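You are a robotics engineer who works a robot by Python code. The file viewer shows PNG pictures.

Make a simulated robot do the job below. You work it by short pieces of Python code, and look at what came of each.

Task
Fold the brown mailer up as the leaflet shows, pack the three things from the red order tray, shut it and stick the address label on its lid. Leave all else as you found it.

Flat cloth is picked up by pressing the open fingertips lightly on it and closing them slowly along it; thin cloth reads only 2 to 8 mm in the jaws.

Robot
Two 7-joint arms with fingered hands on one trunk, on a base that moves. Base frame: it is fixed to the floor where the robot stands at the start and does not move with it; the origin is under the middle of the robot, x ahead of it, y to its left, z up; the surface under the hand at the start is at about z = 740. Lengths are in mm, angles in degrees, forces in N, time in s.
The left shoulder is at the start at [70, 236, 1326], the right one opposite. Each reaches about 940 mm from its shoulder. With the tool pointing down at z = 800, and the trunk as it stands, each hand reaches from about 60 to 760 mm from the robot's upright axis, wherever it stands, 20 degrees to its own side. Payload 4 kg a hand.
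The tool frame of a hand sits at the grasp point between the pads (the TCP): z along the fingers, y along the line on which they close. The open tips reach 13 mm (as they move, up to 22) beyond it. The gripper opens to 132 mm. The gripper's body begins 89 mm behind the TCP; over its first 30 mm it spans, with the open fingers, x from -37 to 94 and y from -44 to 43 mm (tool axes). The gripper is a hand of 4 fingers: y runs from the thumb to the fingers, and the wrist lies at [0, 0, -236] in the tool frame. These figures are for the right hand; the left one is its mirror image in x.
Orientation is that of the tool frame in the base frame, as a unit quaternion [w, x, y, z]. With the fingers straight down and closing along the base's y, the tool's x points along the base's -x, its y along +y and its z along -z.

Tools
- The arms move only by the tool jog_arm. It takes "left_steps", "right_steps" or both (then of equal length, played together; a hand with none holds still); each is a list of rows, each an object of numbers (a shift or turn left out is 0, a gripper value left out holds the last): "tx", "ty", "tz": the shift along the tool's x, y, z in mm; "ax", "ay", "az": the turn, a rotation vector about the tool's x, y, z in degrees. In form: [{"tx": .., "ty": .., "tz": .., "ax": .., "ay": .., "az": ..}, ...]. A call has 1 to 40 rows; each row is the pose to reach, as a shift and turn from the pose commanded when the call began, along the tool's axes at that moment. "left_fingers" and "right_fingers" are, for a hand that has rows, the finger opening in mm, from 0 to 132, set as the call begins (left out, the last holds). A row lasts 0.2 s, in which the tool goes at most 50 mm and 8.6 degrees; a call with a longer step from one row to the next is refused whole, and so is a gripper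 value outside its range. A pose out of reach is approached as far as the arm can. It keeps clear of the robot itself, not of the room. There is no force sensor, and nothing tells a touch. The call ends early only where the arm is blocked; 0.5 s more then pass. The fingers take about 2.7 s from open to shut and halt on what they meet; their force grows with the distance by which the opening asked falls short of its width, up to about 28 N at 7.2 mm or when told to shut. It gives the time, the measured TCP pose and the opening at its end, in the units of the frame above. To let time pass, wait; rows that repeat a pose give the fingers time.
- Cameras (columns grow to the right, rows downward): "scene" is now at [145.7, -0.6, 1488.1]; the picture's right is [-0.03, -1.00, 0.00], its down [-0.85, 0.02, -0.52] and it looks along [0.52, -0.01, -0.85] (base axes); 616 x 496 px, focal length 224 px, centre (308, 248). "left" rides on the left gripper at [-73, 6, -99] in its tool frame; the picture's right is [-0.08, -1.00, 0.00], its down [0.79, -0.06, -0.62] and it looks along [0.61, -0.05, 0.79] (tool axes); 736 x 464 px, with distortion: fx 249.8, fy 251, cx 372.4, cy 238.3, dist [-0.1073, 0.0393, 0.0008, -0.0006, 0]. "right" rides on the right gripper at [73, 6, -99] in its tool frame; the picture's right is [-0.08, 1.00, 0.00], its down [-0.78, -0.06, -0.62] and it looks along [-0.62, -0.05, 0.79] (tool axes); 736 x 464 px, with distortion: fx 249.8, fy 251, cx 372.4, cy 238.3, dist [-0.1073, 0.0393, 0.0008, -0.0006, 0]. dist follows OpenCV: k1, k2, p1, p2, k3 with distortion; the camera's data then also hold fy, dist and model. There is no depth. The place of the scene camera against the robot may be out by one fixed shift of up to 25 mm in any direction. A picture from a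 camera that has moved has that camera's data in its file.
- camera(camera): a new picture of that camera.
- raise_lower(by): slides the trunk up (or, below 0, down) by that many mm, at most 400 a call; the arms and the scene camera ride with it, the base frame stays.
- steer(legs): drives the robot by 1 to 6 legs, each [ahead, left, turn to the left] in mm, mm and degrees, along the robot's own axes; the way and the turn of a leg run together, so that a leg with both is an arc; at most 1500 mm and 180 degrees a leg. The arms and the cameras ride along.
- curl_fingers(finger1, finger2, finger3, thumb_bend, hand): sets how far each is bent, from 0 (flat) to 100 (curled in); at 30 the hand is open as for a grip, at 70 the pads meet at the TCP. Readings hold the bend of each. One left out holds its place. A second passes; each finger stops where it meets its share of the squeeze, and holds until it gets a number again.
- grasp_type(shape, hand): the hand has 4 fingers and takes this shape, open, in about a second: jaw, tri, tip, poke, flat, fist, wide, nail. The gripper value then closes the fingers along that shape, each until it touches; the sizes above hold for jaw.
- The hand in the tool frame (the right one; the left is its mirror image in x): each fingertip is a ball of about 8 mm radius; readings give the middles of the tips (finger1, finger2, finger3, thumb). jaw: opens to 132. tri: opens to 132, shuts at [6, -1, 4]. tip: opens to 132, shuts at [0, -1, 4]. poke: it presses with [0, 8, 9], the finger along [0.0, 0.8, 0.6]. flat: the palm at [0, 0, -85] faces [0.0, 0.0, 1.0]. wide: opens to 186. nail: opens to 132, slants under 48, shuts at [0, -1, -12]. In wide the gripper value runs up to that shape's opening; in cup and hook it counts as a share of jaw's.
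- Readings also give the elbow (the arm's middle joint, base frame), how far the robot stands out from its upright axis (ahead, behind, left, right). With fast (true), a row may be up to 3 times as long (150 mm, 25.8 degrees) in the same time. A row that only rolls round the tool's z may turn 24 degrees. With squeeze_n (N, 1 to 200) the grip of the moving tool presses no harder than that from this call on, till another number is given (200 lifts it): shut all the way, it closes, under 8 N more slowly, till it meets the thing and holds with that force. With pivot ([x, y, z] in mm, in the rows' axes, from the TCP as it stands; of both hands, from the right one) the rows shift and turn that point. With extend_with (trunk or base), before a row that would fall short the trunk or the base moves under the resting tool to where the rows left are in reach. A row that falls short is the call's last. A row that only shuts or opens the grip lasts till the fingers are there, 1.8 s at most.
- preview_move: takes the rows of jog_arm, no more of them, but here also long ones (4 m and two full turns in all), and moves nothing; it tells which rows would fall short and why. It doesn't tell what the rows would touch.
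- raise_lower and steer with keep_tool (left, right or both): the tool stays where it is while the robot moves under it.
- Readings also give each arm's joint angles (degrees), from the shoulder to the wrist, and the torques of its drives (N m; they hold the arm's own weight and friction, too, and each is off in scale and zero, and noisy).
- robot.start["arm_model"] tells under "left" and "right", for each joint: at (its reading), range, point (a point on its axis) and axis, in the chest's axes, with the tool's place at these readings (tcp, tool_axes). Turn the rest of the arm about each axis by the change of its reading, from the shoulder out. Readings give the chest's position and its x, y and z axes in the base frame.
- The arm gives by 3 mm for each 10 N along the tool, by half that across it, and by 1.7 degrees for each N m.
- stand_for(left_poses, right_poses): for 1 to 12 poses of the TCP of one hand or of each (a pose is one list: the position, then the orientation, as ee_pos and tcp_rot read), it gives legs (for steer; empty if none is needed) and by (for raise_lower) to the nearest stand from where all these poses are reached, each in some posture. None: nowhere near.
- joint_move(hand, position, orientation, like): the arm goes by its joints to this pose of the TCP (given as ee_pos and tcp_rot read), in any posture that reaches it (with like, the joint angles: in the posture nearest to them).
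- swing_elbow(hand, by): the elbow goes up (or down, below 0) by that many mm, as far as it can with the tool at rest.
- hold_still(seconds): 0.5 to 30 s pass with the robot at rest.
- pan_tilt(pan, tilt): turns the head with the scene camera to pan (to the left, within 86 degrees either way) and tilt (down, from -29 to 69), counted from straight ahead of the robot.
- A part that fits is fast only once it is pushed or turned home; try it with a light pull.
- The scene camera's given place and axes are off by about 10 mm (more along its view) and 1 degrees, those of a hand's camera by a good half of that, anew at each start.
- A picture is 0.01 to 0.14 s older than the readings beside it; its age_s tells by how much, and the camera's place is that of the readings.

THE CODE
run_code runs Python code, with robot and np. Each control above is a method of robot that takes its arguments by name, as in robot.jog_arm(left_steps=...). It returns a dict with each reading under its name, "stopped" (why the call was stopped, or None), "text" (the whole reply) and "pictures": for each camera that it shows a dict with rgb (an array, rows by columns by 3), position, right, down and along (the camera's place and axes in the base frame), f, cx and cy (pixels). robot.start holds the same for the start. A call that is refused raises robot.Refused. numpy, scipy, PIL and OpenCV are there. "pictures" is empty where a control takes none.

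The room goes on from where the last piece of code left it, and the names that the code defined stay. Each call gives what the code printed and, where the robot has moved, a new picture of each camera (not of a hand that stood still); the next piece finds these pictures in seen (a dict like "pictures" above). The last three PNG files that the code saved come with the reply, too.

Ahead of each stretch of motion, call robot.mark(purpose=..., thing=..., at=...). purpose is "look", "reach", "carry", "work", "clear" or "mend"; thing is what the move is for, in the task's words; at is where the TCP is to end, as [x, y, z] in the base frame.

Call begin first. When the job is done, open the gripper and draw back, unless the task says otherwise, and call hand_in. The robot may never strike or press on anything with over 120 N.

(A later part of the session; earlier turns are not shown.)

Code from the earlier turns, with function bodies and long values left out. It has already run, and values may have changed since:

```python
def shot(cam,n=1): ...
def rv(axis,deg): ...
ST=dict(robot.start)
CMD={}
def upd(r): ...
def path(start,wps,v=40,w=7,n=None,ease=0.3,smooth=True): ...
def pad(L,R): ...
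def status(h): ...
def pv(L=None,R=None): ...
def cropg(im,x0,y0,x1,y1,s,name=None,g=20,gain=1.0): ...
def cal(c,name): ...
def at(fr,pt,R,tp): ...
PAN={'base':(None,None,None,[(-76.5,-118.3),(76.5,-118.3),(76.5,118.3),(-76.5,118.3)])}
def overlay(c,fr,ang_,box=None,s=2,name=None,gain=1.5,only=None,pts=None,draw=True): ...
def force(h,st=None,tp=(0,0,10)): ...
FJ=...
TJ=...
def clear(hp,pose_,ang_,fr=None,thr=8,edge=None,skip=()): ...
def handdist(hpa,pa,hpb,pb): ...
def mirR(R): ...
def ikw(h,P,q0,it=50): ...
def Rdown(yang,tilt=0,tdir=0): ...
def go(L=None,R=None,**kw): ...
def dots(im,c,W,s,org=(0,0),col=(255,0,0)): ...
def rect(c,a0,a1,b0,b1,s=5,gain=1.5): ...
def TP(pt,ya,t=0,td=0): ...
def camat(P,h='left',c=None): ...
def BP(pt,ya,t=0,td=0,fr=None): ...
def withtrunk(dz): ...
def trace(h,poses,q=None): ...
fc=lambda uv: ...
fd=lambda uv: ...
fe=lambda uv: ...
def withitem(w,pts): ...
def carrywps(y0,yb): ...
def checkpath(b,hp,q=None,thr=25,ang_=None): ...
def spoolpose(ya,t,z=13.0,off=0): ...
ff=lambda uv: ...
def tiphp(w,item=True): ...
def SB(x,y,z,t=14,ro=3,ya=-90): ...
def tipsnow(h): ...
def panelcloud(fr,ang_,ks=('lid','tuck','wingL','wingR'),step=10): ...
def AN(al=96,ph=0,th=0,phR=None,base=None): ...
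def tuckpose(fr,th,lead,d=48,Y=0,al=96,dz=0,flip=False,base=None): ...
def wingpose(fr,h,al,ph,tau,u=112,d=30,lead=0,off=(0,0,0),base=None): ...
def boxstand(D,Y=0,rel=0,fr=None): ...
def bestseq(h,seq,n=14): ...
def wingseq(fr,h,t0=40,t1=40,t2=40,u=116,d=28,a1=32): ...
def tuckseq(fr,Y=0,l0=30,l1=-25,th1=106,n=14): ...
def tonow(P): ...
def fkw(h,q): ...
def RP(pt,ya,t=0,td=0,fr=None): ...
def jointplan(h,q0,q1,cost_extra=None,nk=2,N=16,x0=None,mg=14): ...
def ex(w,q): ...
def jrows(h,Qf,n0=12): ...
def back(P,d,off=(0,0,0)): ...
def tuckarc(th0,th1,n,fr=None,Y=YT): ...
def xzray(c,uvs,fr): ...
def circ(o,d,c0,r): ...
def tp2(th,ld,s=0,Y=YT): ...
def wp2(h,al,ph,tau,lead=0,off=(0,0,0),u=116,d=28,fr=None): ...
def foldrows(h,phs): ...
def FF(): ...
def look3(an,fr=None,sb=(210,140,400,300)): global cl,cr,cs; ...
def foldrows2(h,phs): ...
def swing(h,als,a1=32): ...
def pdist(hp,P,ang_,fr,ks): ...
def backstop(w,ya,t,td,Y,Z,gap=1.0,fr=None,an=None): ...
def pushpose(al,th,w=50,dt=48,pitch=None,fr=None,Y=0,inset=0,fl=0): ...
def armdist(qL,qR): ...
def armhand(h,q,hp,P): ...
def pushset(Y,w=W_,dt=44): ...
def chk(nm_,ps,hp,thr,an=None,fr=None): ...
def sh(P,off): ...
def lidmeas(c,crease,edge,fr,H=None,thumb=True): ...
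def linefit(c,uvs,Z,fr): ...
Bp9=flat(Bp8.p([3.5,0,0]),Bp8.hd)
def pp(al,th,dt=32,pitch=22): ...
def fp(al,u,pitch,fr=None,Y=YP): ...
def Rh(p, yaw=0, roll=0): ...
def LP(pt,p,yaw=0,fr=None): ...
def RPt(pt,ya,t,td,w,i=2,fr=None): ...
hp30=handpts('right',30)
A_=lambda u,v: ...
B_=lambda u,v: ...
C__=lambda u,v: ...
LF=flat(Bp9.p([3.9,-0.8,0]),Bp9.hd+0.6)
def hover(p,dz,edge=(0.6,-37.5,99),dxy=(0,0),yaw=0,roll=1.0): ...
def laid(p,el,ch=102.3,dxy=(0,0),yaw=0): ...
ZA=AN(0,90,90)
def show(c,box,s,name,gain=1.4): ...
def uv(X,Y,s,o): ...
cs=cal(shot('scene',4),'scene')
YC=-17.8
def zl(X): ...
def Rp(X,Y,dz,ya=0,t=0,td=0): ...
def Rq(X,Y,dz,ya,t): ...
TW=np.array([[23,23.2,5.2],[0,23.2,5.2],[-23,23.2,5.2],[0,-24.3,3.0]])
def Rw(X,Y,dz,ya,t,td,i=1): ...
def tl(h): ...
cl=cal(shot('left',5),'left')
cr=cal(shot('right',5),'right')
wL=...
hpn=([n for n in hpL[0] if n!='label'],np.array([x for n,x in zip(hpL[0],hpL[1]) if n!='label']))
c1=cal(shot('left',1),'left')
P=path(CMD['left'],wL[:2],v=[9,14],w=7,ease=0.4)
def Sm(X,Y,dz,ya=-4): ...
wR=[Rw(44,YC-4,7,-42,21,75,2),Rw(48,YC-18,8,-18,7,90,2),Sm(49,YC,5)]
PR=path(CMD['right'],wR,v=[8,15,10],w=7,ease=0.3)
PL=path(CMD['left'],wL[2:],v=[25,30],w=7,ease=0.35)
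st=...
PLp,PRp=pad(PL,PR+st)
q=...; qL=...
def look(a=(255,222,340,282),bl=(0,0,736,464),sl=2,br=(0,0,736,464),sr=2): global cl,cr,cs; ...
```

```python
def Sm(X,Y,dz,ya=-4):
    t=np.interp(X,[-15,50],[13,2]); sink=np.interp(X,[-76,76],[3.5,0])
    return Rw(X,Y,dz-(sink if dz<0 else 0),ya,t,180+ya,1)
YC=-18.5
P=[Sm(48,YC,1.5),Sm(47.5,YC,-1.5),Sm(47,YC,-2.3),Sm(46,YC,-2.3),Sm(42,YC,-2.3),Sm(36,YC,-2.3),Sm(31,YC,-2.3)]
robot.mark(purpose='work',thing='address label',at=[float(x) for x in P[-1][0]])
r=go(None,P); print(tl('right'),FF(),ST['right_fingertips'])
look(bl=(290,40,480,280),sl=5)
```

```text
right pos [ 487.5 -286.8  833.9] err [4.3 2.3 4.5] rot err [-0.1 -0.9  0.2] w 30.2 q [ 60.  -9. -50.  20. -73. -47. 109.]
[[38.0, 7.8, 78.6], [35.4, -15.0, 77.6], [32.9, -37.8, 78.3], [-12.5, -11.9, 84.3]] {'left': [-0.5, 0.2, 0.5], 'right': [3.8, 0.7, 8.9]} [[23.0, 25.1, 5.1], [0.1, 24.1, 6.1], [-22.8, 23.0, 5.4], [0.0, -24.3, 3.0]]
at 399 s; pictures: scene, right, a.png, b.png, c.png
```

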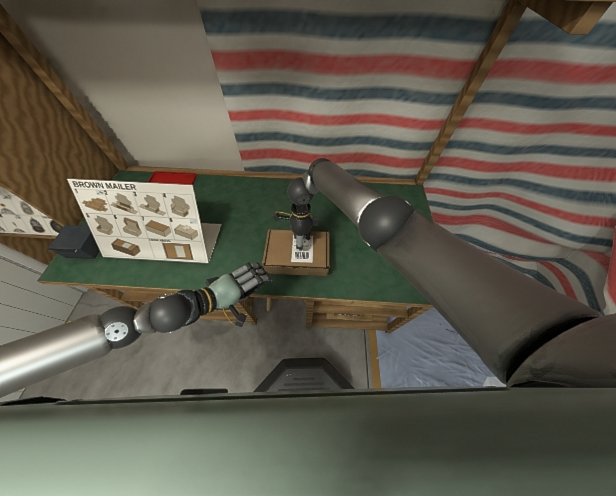

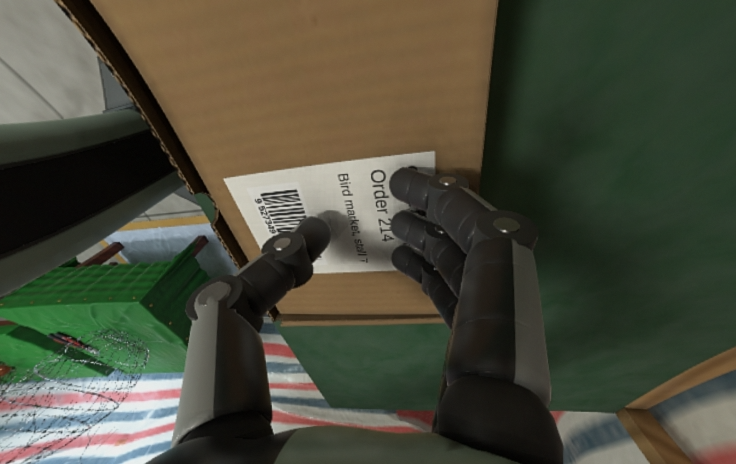

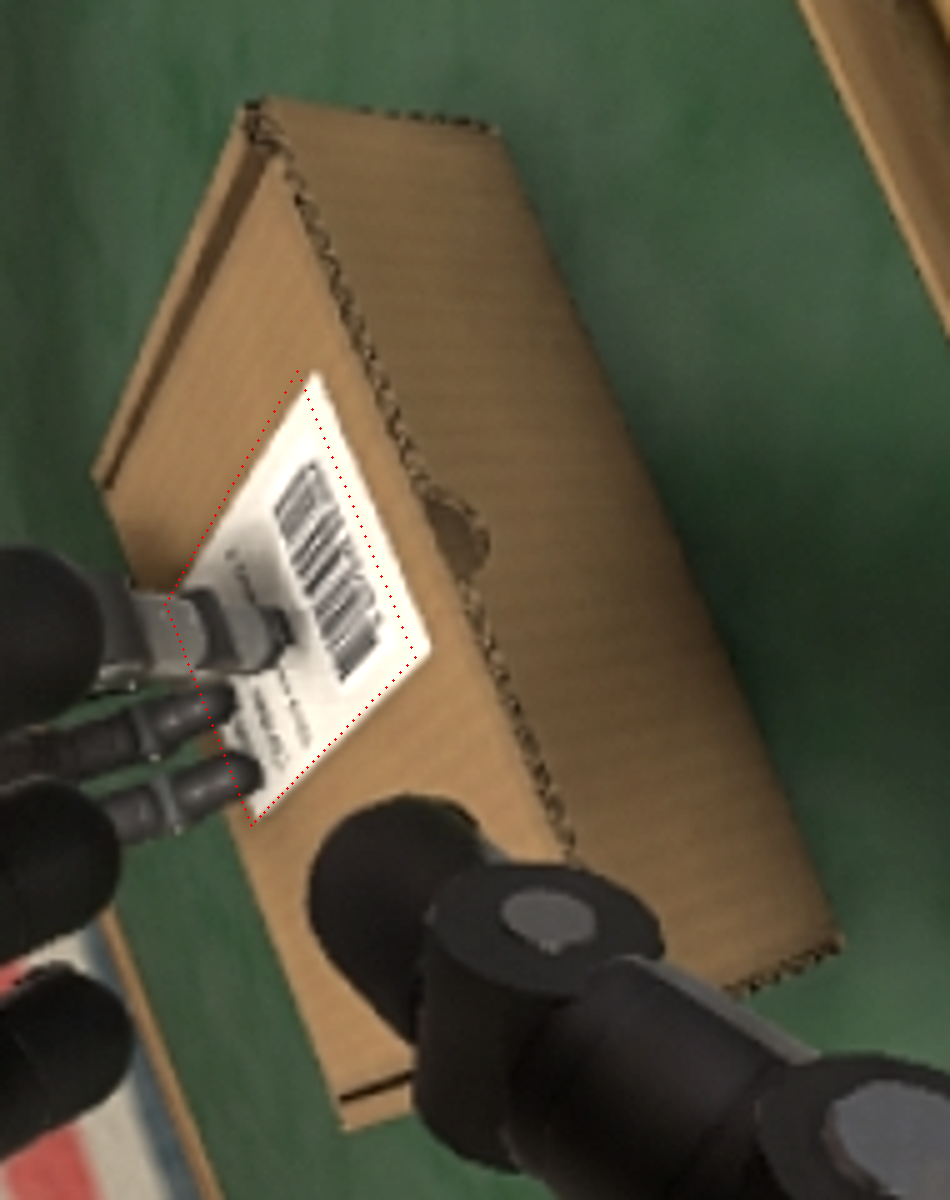

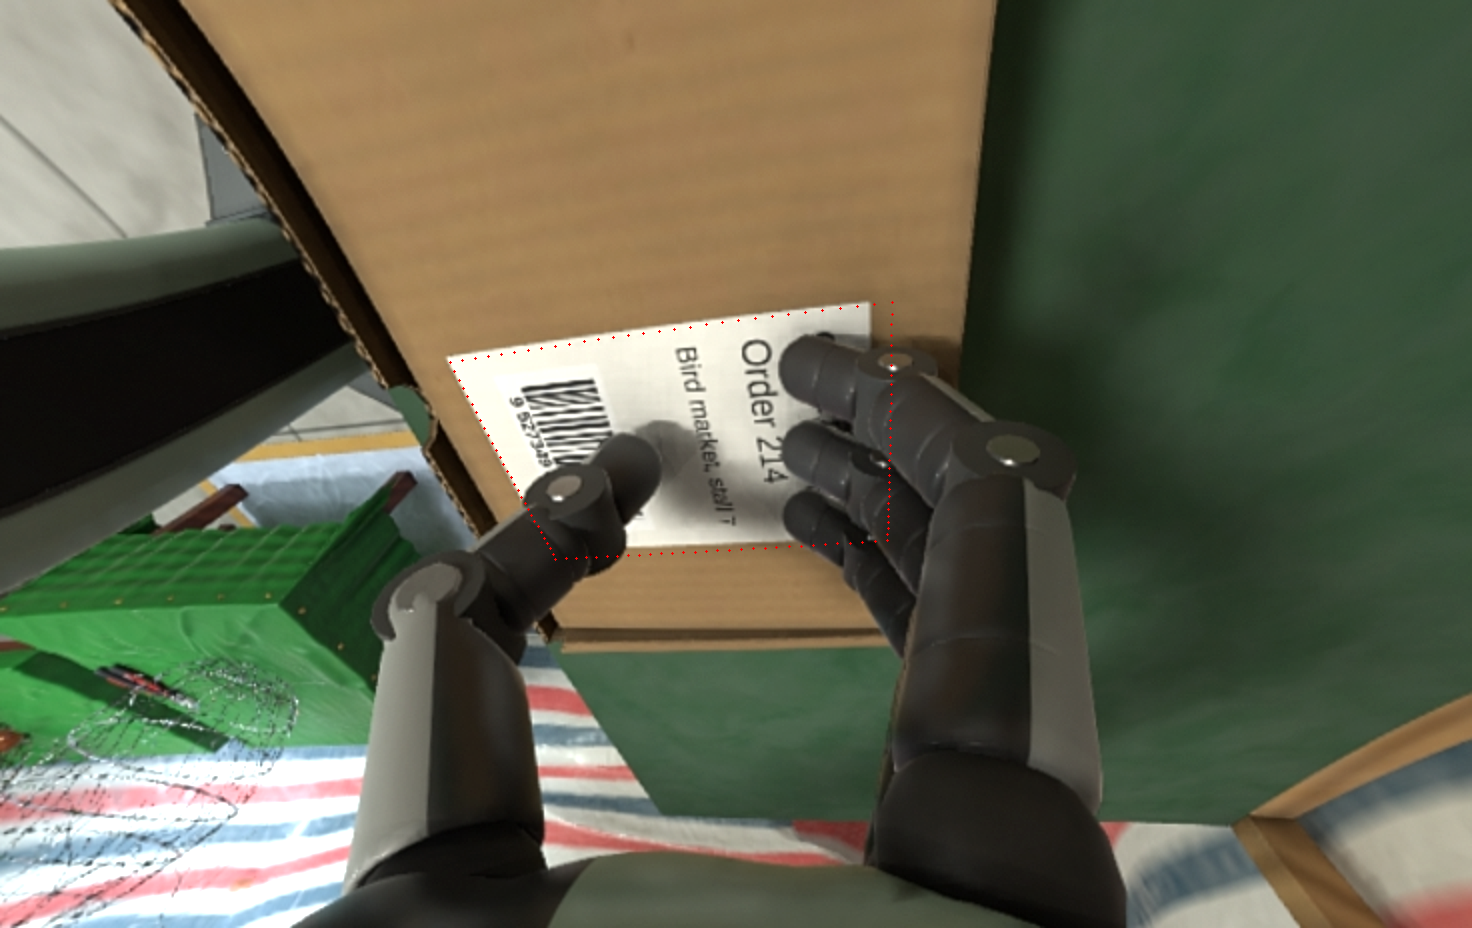

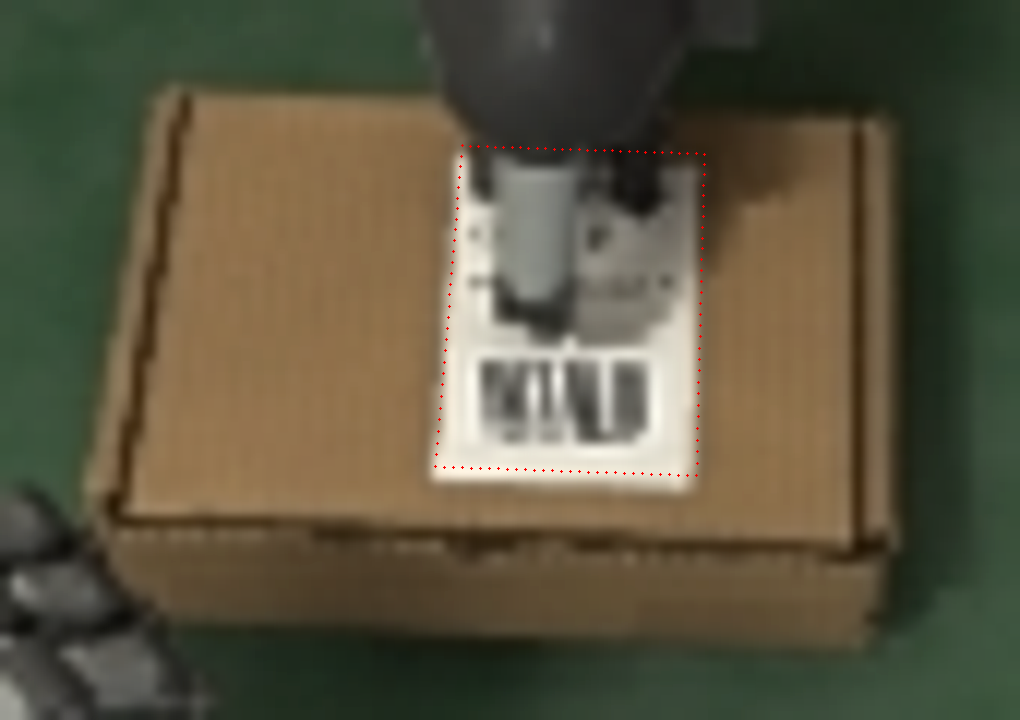

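```python
def Sm(X,Y,dz,ya=-4,roll=0.8):
    t=np.interp(X,[-15,50],[13,2]); sink=np.interp(X,[-76,76],[3.5,0])
    Rm=rv((1,0,0),roll)@Rdown(ya,t,180+ya)
    return at(LF,[X,Y,zl(X)+7.8+dz-(sink if dz<0 else 0)],Rm,TW[1])
Pt=Sm(0,YC,-2); print([LF.inv(Pt[0]+Pt[1]@t_).round(1) for t_ in TW])
P=[Sm(x,YC,-2.5) for x in [26,19,11,3,-5,-13,-21,-29,-37,-45,-52,-57,-59]]
robot.mark(purpose='work',thing='address label',at=[float(x) for x in P[-1][0]])
r=go(None,P); print(tl('right'),FF(),ST['right_fingertips'])
look(bl=(290,40,480,280),sl=5)
```

```text
[array([ 1.6,  4.4, 81.1]), array([  0. , -18.5,  80.8]), array([ -1.6, -41.4,  80.5]), array([-46.2, -15.4,  91.6])]
right pos [ 398.  -261.8  833.8] err [0.1 2.5 4.5] rot err [-0.5 -0.6  0.4] w 29.7 q [ 65.   1. -89.  51. -81.  -9. 146.]
[[-58.2, 6.7, 75.4], [-59.5, -15.5, 75.9], [-60.7, -38.4, 74.2], [-105.3, -13.3, 87.7]] {'left': [1.1, -1.0, -1.0], 'right': [2.2, 1.2, 8.1]} [[22.8, 23.1, 5.4], [0.5, 23.1, 4.7], [-22.4, 23.6, 6.1], [0.0, -24.3, 3.0]]
at 402 s; pictures: scene, right, a.png, b.png, c.png
```

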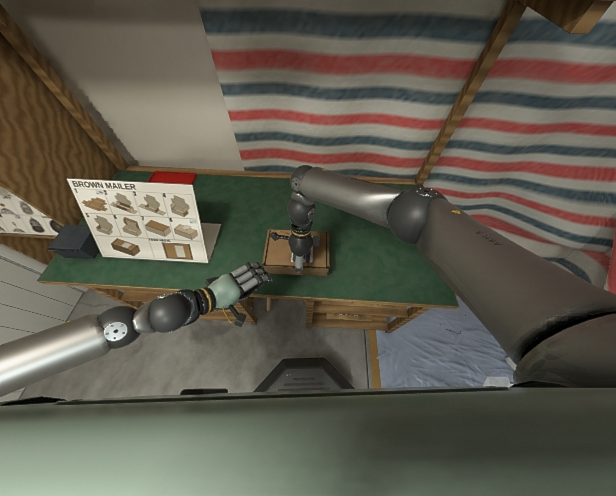

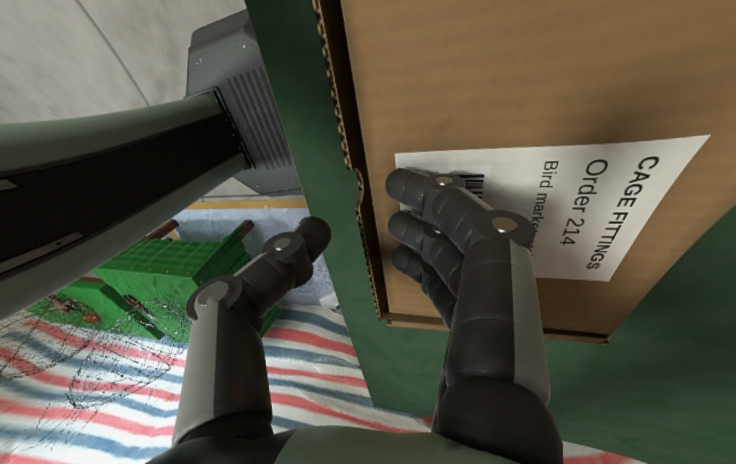

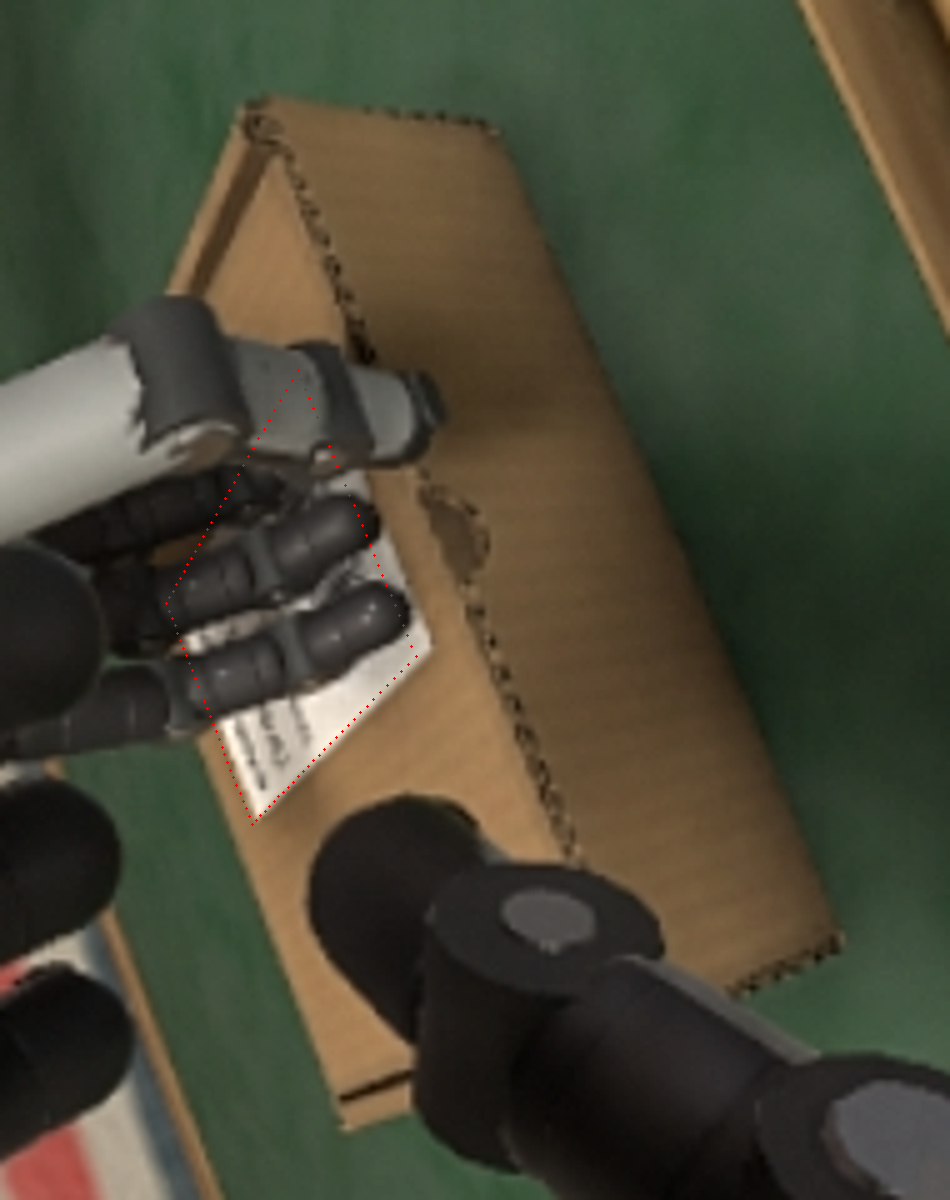

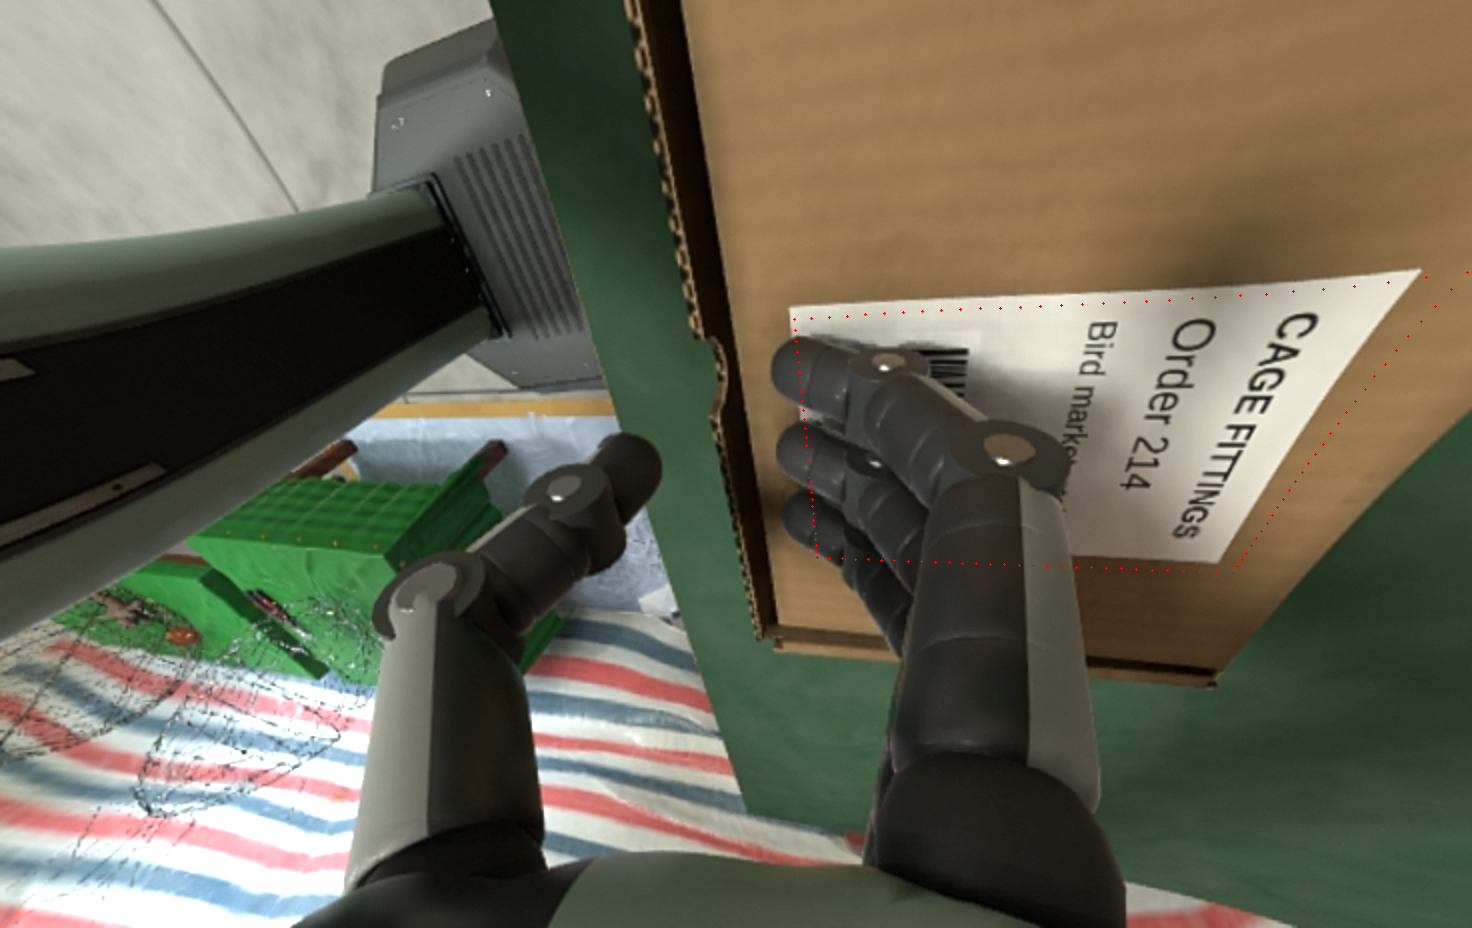

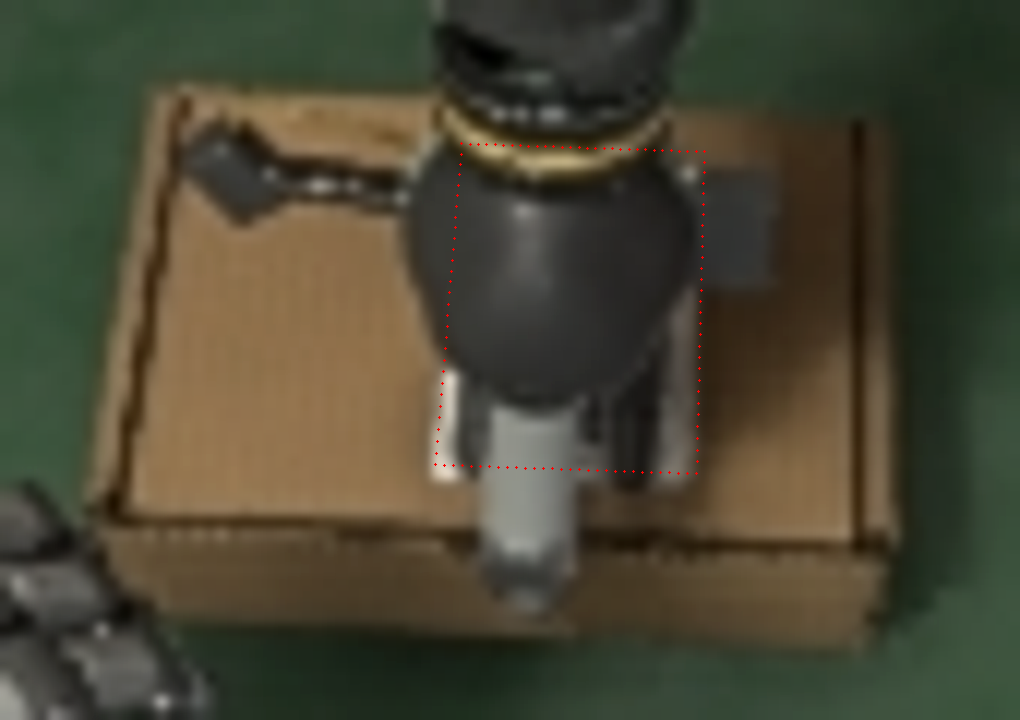

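```python
XY=[(-58,-14),(-56,-9.5),(-50,-8.5),(-41,-8.5),(-31,-8.5),(-21,-8.5),(-11,-8.5),(-1,-8.5),(9,-8.5),(19,-8.5),(29,-8.5),(38,-8.5),(45,-8.5),(49,-10),(50,-16),(50,-23),(49.5,-29),(46,-31),(39,-31),(30,-31),(20,-31),(10,-31),(0,-31),(-10,-31),(-20,-31),(-30,-31),(-40,-31),(-48,-31),(-54,-31),(-57,-31)]
P=[Sm(x,y,-2.8) for x,y in XY]
print(pv(None,P))
robot.mark(purpose='work',thing='address label',at=[float(x) for x in P[-1][0]])
r=go(None,P); print(tl('right'),FF(),ST['right_fingertips'])
look(bl=(290,40,480,280),sl=5)
```

```text
every row is in reach
right pos [ 399.3 -274.5  832.1] err [3.  2.3 3.1] rot err [-0.4 -0.5  0.2] w 30.5 q [  74.    3. -107.   58.  -71.    6.  154.]
[[-53.3, -5.1, 73.7], [-55.0, -28.6, 72.5], [-54.4, -50.5, 73.1], [-100.5, -25.0, 86.0]] {'left': [-0.2, -0.1, 0.1], 'right': [3.8, 0.6, 7.6]} [[22.8, 23.1, 5.4], [-0.7, 23.2, 6.3], [-22.5, 25.0, 5.1], [0.0, -24.3, 3.0]]
at 409 s; pictures: scene, right, a.png, b.png, c.png
```

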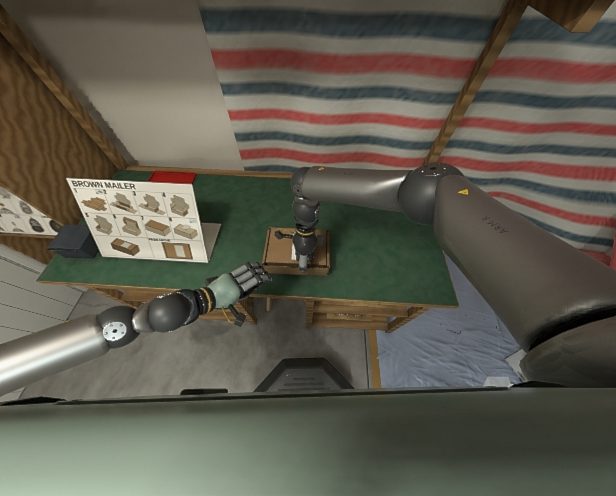

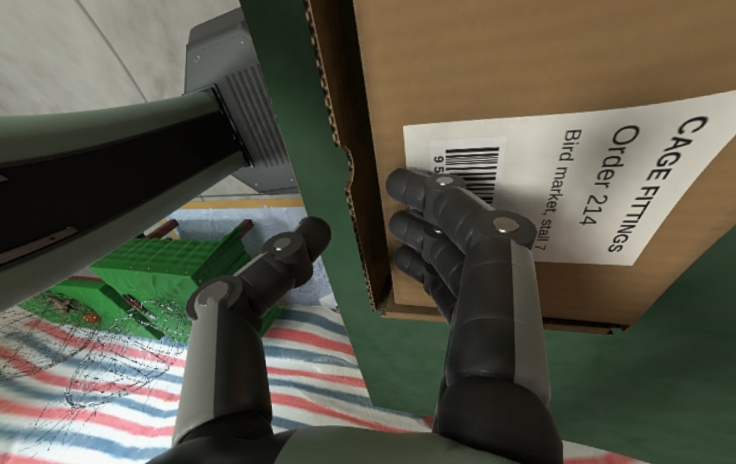

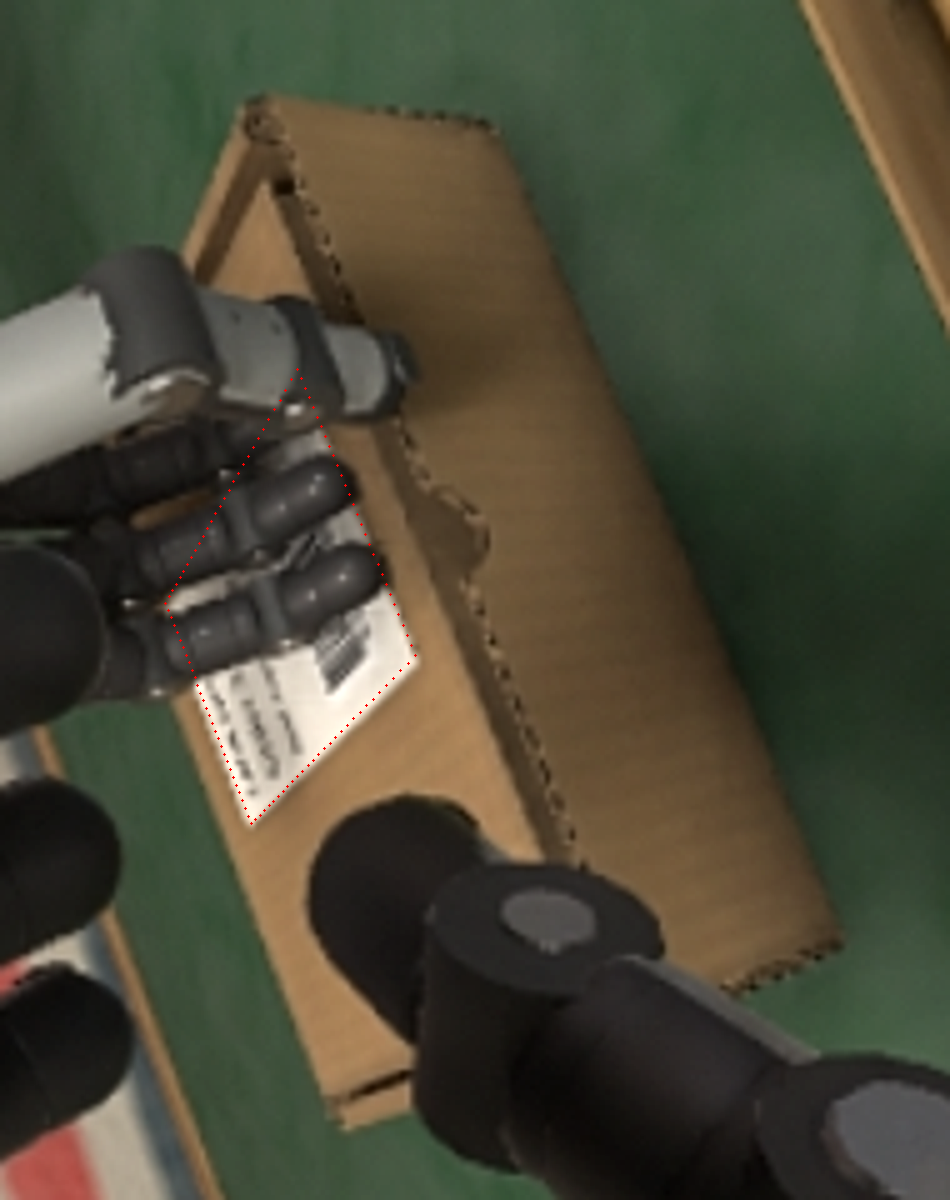

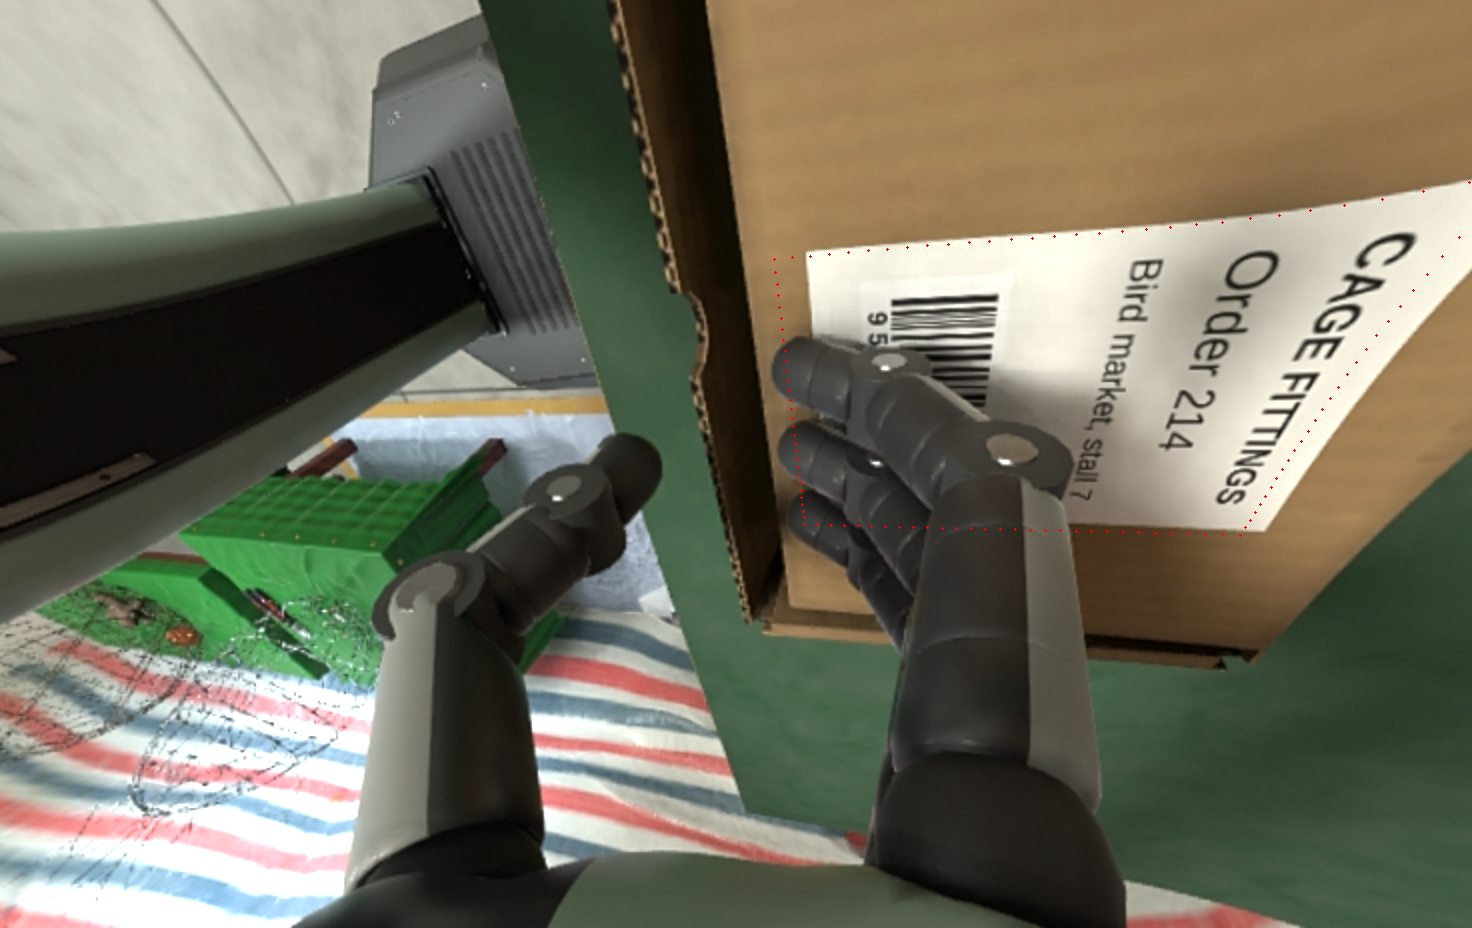

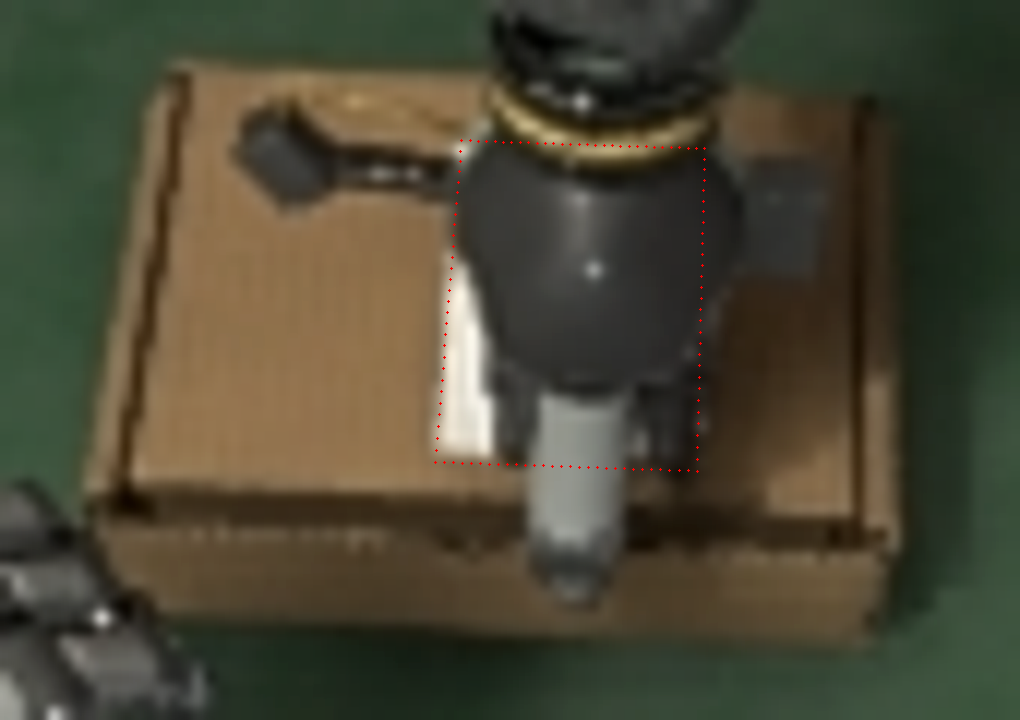

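```python
cr=cal(shot('right',4),'right'); cs=cal(shot('scene',5),'scene'); cl=cal(shot('left',3),'left')
cropg(cr['rgb'],520,270,680,360,8,'a.png',gain=1.8)
cropg(cr['rgb'],330,240,450,340,10,'b.png',gain=2.2)
overlay(cs,Bp9,ZA,box=(250,215,345,285),s=12,name='c.png',gain=1.3)
print(ZA)
for k,v in PAN.items(): print(k,v)
```

```text
{'front': np.float64(85.58313162597642), 'back': np.float64(86.68067834227034), 'lid': np.float64(93.31932165772966), 'earBR': 90, 'earFR': 90, 'earFL': 90, 'earBL': 90, 'sideL': 90, 'sideR': 90, 'spineR': 90.0, 'innerR': 90.0, 'innerL': 90.0, 'spineL': 90.0, 'wingL': 90, 'wingR': 90, 'tuck': 90}
base (None, None, None, [(-76.5, -118.3), (76.5, -118.3), (76.5, 118.3), (-76.5, 118.3)])
front ('base', (-76.5, 0), (-1, 0), [(-76.5, -115), (-152, -115), (-152, 115), (-76.5, 115)])
earFL ('front', (0, 115), (0, 1), [(-80, 115), (-80, 184), (-84, 188), (-134.4, 188), (-147, 163), (-150, 115)])
earFR ('front', (0, -115), (0, -1), [(-80, -115), (-80, -184), (-84, -188), (-134.4, -188), (-147, -163), (-150, -115)])
back ('base', (76.5, 0), (1, 0), [(76.5, -115), (152, -115), (152, 115), (76.5, 115)])
earBL ('back', (0, 115), (0, 1), [(80, 115), (80, 184), (84, 188), (134.4, 188), (147, 163), (150, 115)])
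earBR ('back', (0, -115), (0, -1), [(80, -115), (80, -184), (84, -188), (134.4, -188), (147, -163), (150, -115)])
lid ('back', (152, 0), (1, 0), [(152, -107), (302, -107), (302, 107), (152, 107)])
tuck ('lid', (302, 0), (1, 0), [(302, -103), (352, -103), (364, -98), (369, -86), (369, 86), (364, 98), (352, 103), (302, 103)])
wingL ('lid', (0, 107), (0, 1), [(153.7, 107), (157, 120), (166, 135), (188, 154), (217.9, 173.6), (272.8, 173.4), (294, 107)])
sideL ('base', (0, 118.3), (0, 1), [(-78, 118.3), (78, 118.3), (78, 194.3), (-78, 194.3)])
spineL ('sideL', (0, 194.3), (0, 1), [(-74, 194.3), (74, 194.3), (74, 200.3), (-74, 200.3)])
innerL ('spineL', (0, 200.3), (0, 1), [(-74, 200.3), (74, 200.3), (71, 273.7), (-71, 273.7)])
wingR ('lid', (0, -107), (0, -1), [(153.7, -107), (157, -120), (166, -135), (188, -154), (217.9, -173.6), (272.8, -173.4), (294, -107)])
sideR ('base', (0, -118.3), (0, -1), [(-78, -118.3), (78, -118.3), (78, -194.3), (-78, -194.3)])
spineR ('sideR', (0, -194.3), (0, -1), [(-74, -194.3), (74, -194.3), (74, -200.3), (-74, -200.3)])
innerR ('spineR', (0, -200.3), (0, -1), [(-74, -200.3), (74, -200.3), (71, -273.7), (-71, -273.7)])
at 409 s; pictures: a.png, b.png, c.png
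```

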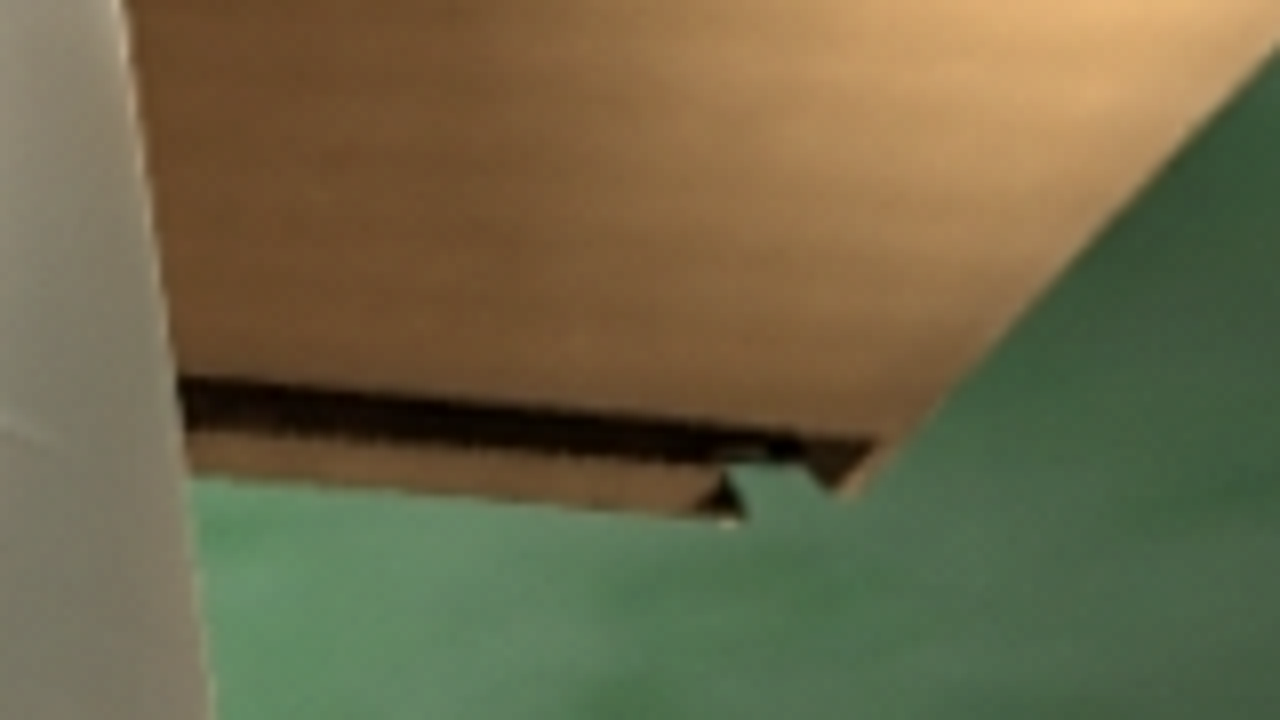

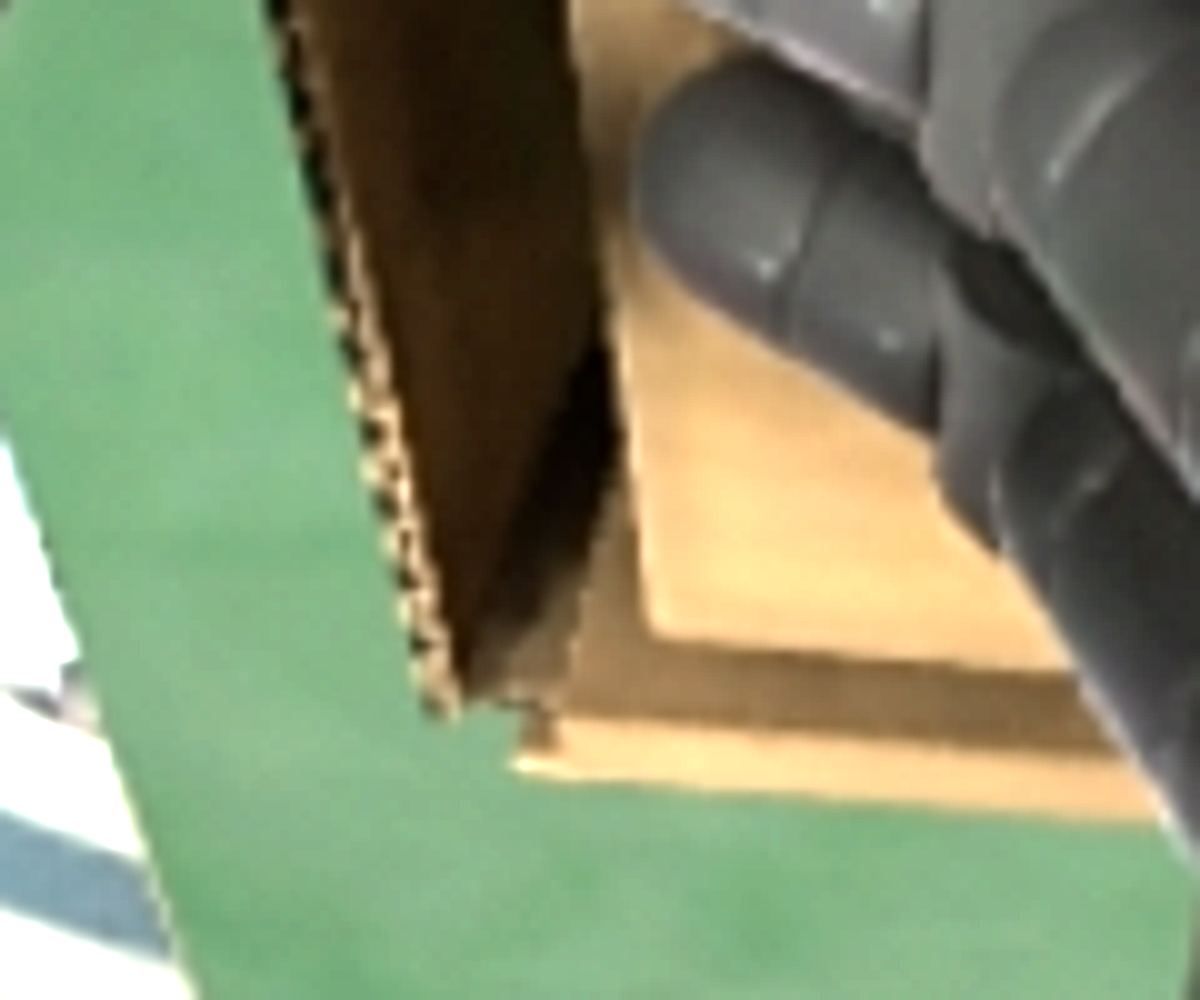

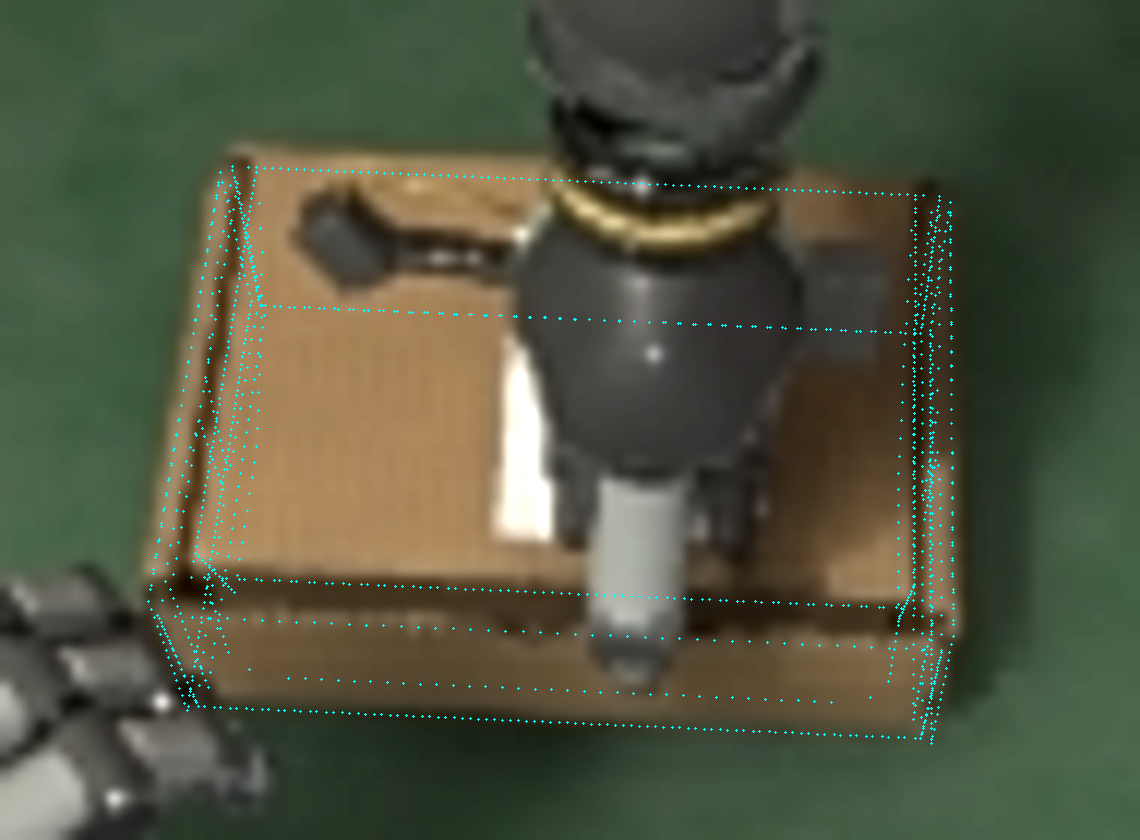

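```python
P=[Sm(-57,-31,3),Sm(-52,-31,16),Sm(-42,-31,30)]
robot.mark(purpose='clear',thing='address label',at=[float(x) for x in P[-1][0]])
r=go(None,P); print(tl('right'),FF())
look(bl=(290,40,480,280),sl=5)
print(FJ.keys(),TJ.keys())
for k in FJ: print(k,np.array(FJ[k]).tolist(),np.array(TJ[k]).tolist() if k in TJ else None)
```

```text
right pos [ 410.1 -280.2  864.1] err [-0.6  0.8 -0.9] rot err [ 0.  -0.1 -0.1] w 29.9 q [  76.    3. -105.   58.  -74.    8.  154.]
[[-41.3, -7.7, 105.6], [-43.1, -31.1, 104.4], [-44.3, -53.5, 105.4], [-88.5, -27.3, 118.2]] {'left': [-0.6, 0.5, 0.6], 'right': [-0.3, 0.3, -1.8]}
dict_keys([12, 104, 132]) dict_keys([12, 104, 132])
12 [[14.5, 5.1], [29.7, -10.9], [42.4, -42.9], [27.0, -92.0]] [[-15.2, 3.1], [-26.3, -15.4], [-47.5, -42.2], [-30.0, -92.0]]
104 [[60.0, 5.0], [65.9, -17.0], [61.4, -51.3], [27.0, -92.0]] [[-60.0, 3.6], [-66.2, -15.3], [-64.5, -50.0], [-30.0, -92.0]]
132 [[74.0, 5.0], [67.8, -20.0], [56.3, -53.7], [27.0, -92.0]] [[-75.5, 4.3], [-69.7, -20.4], [-56.9, -49.8], [-30.0, -92.0]]
at 411 s; pictures: scene, right, a.png, b.png, c.png
```

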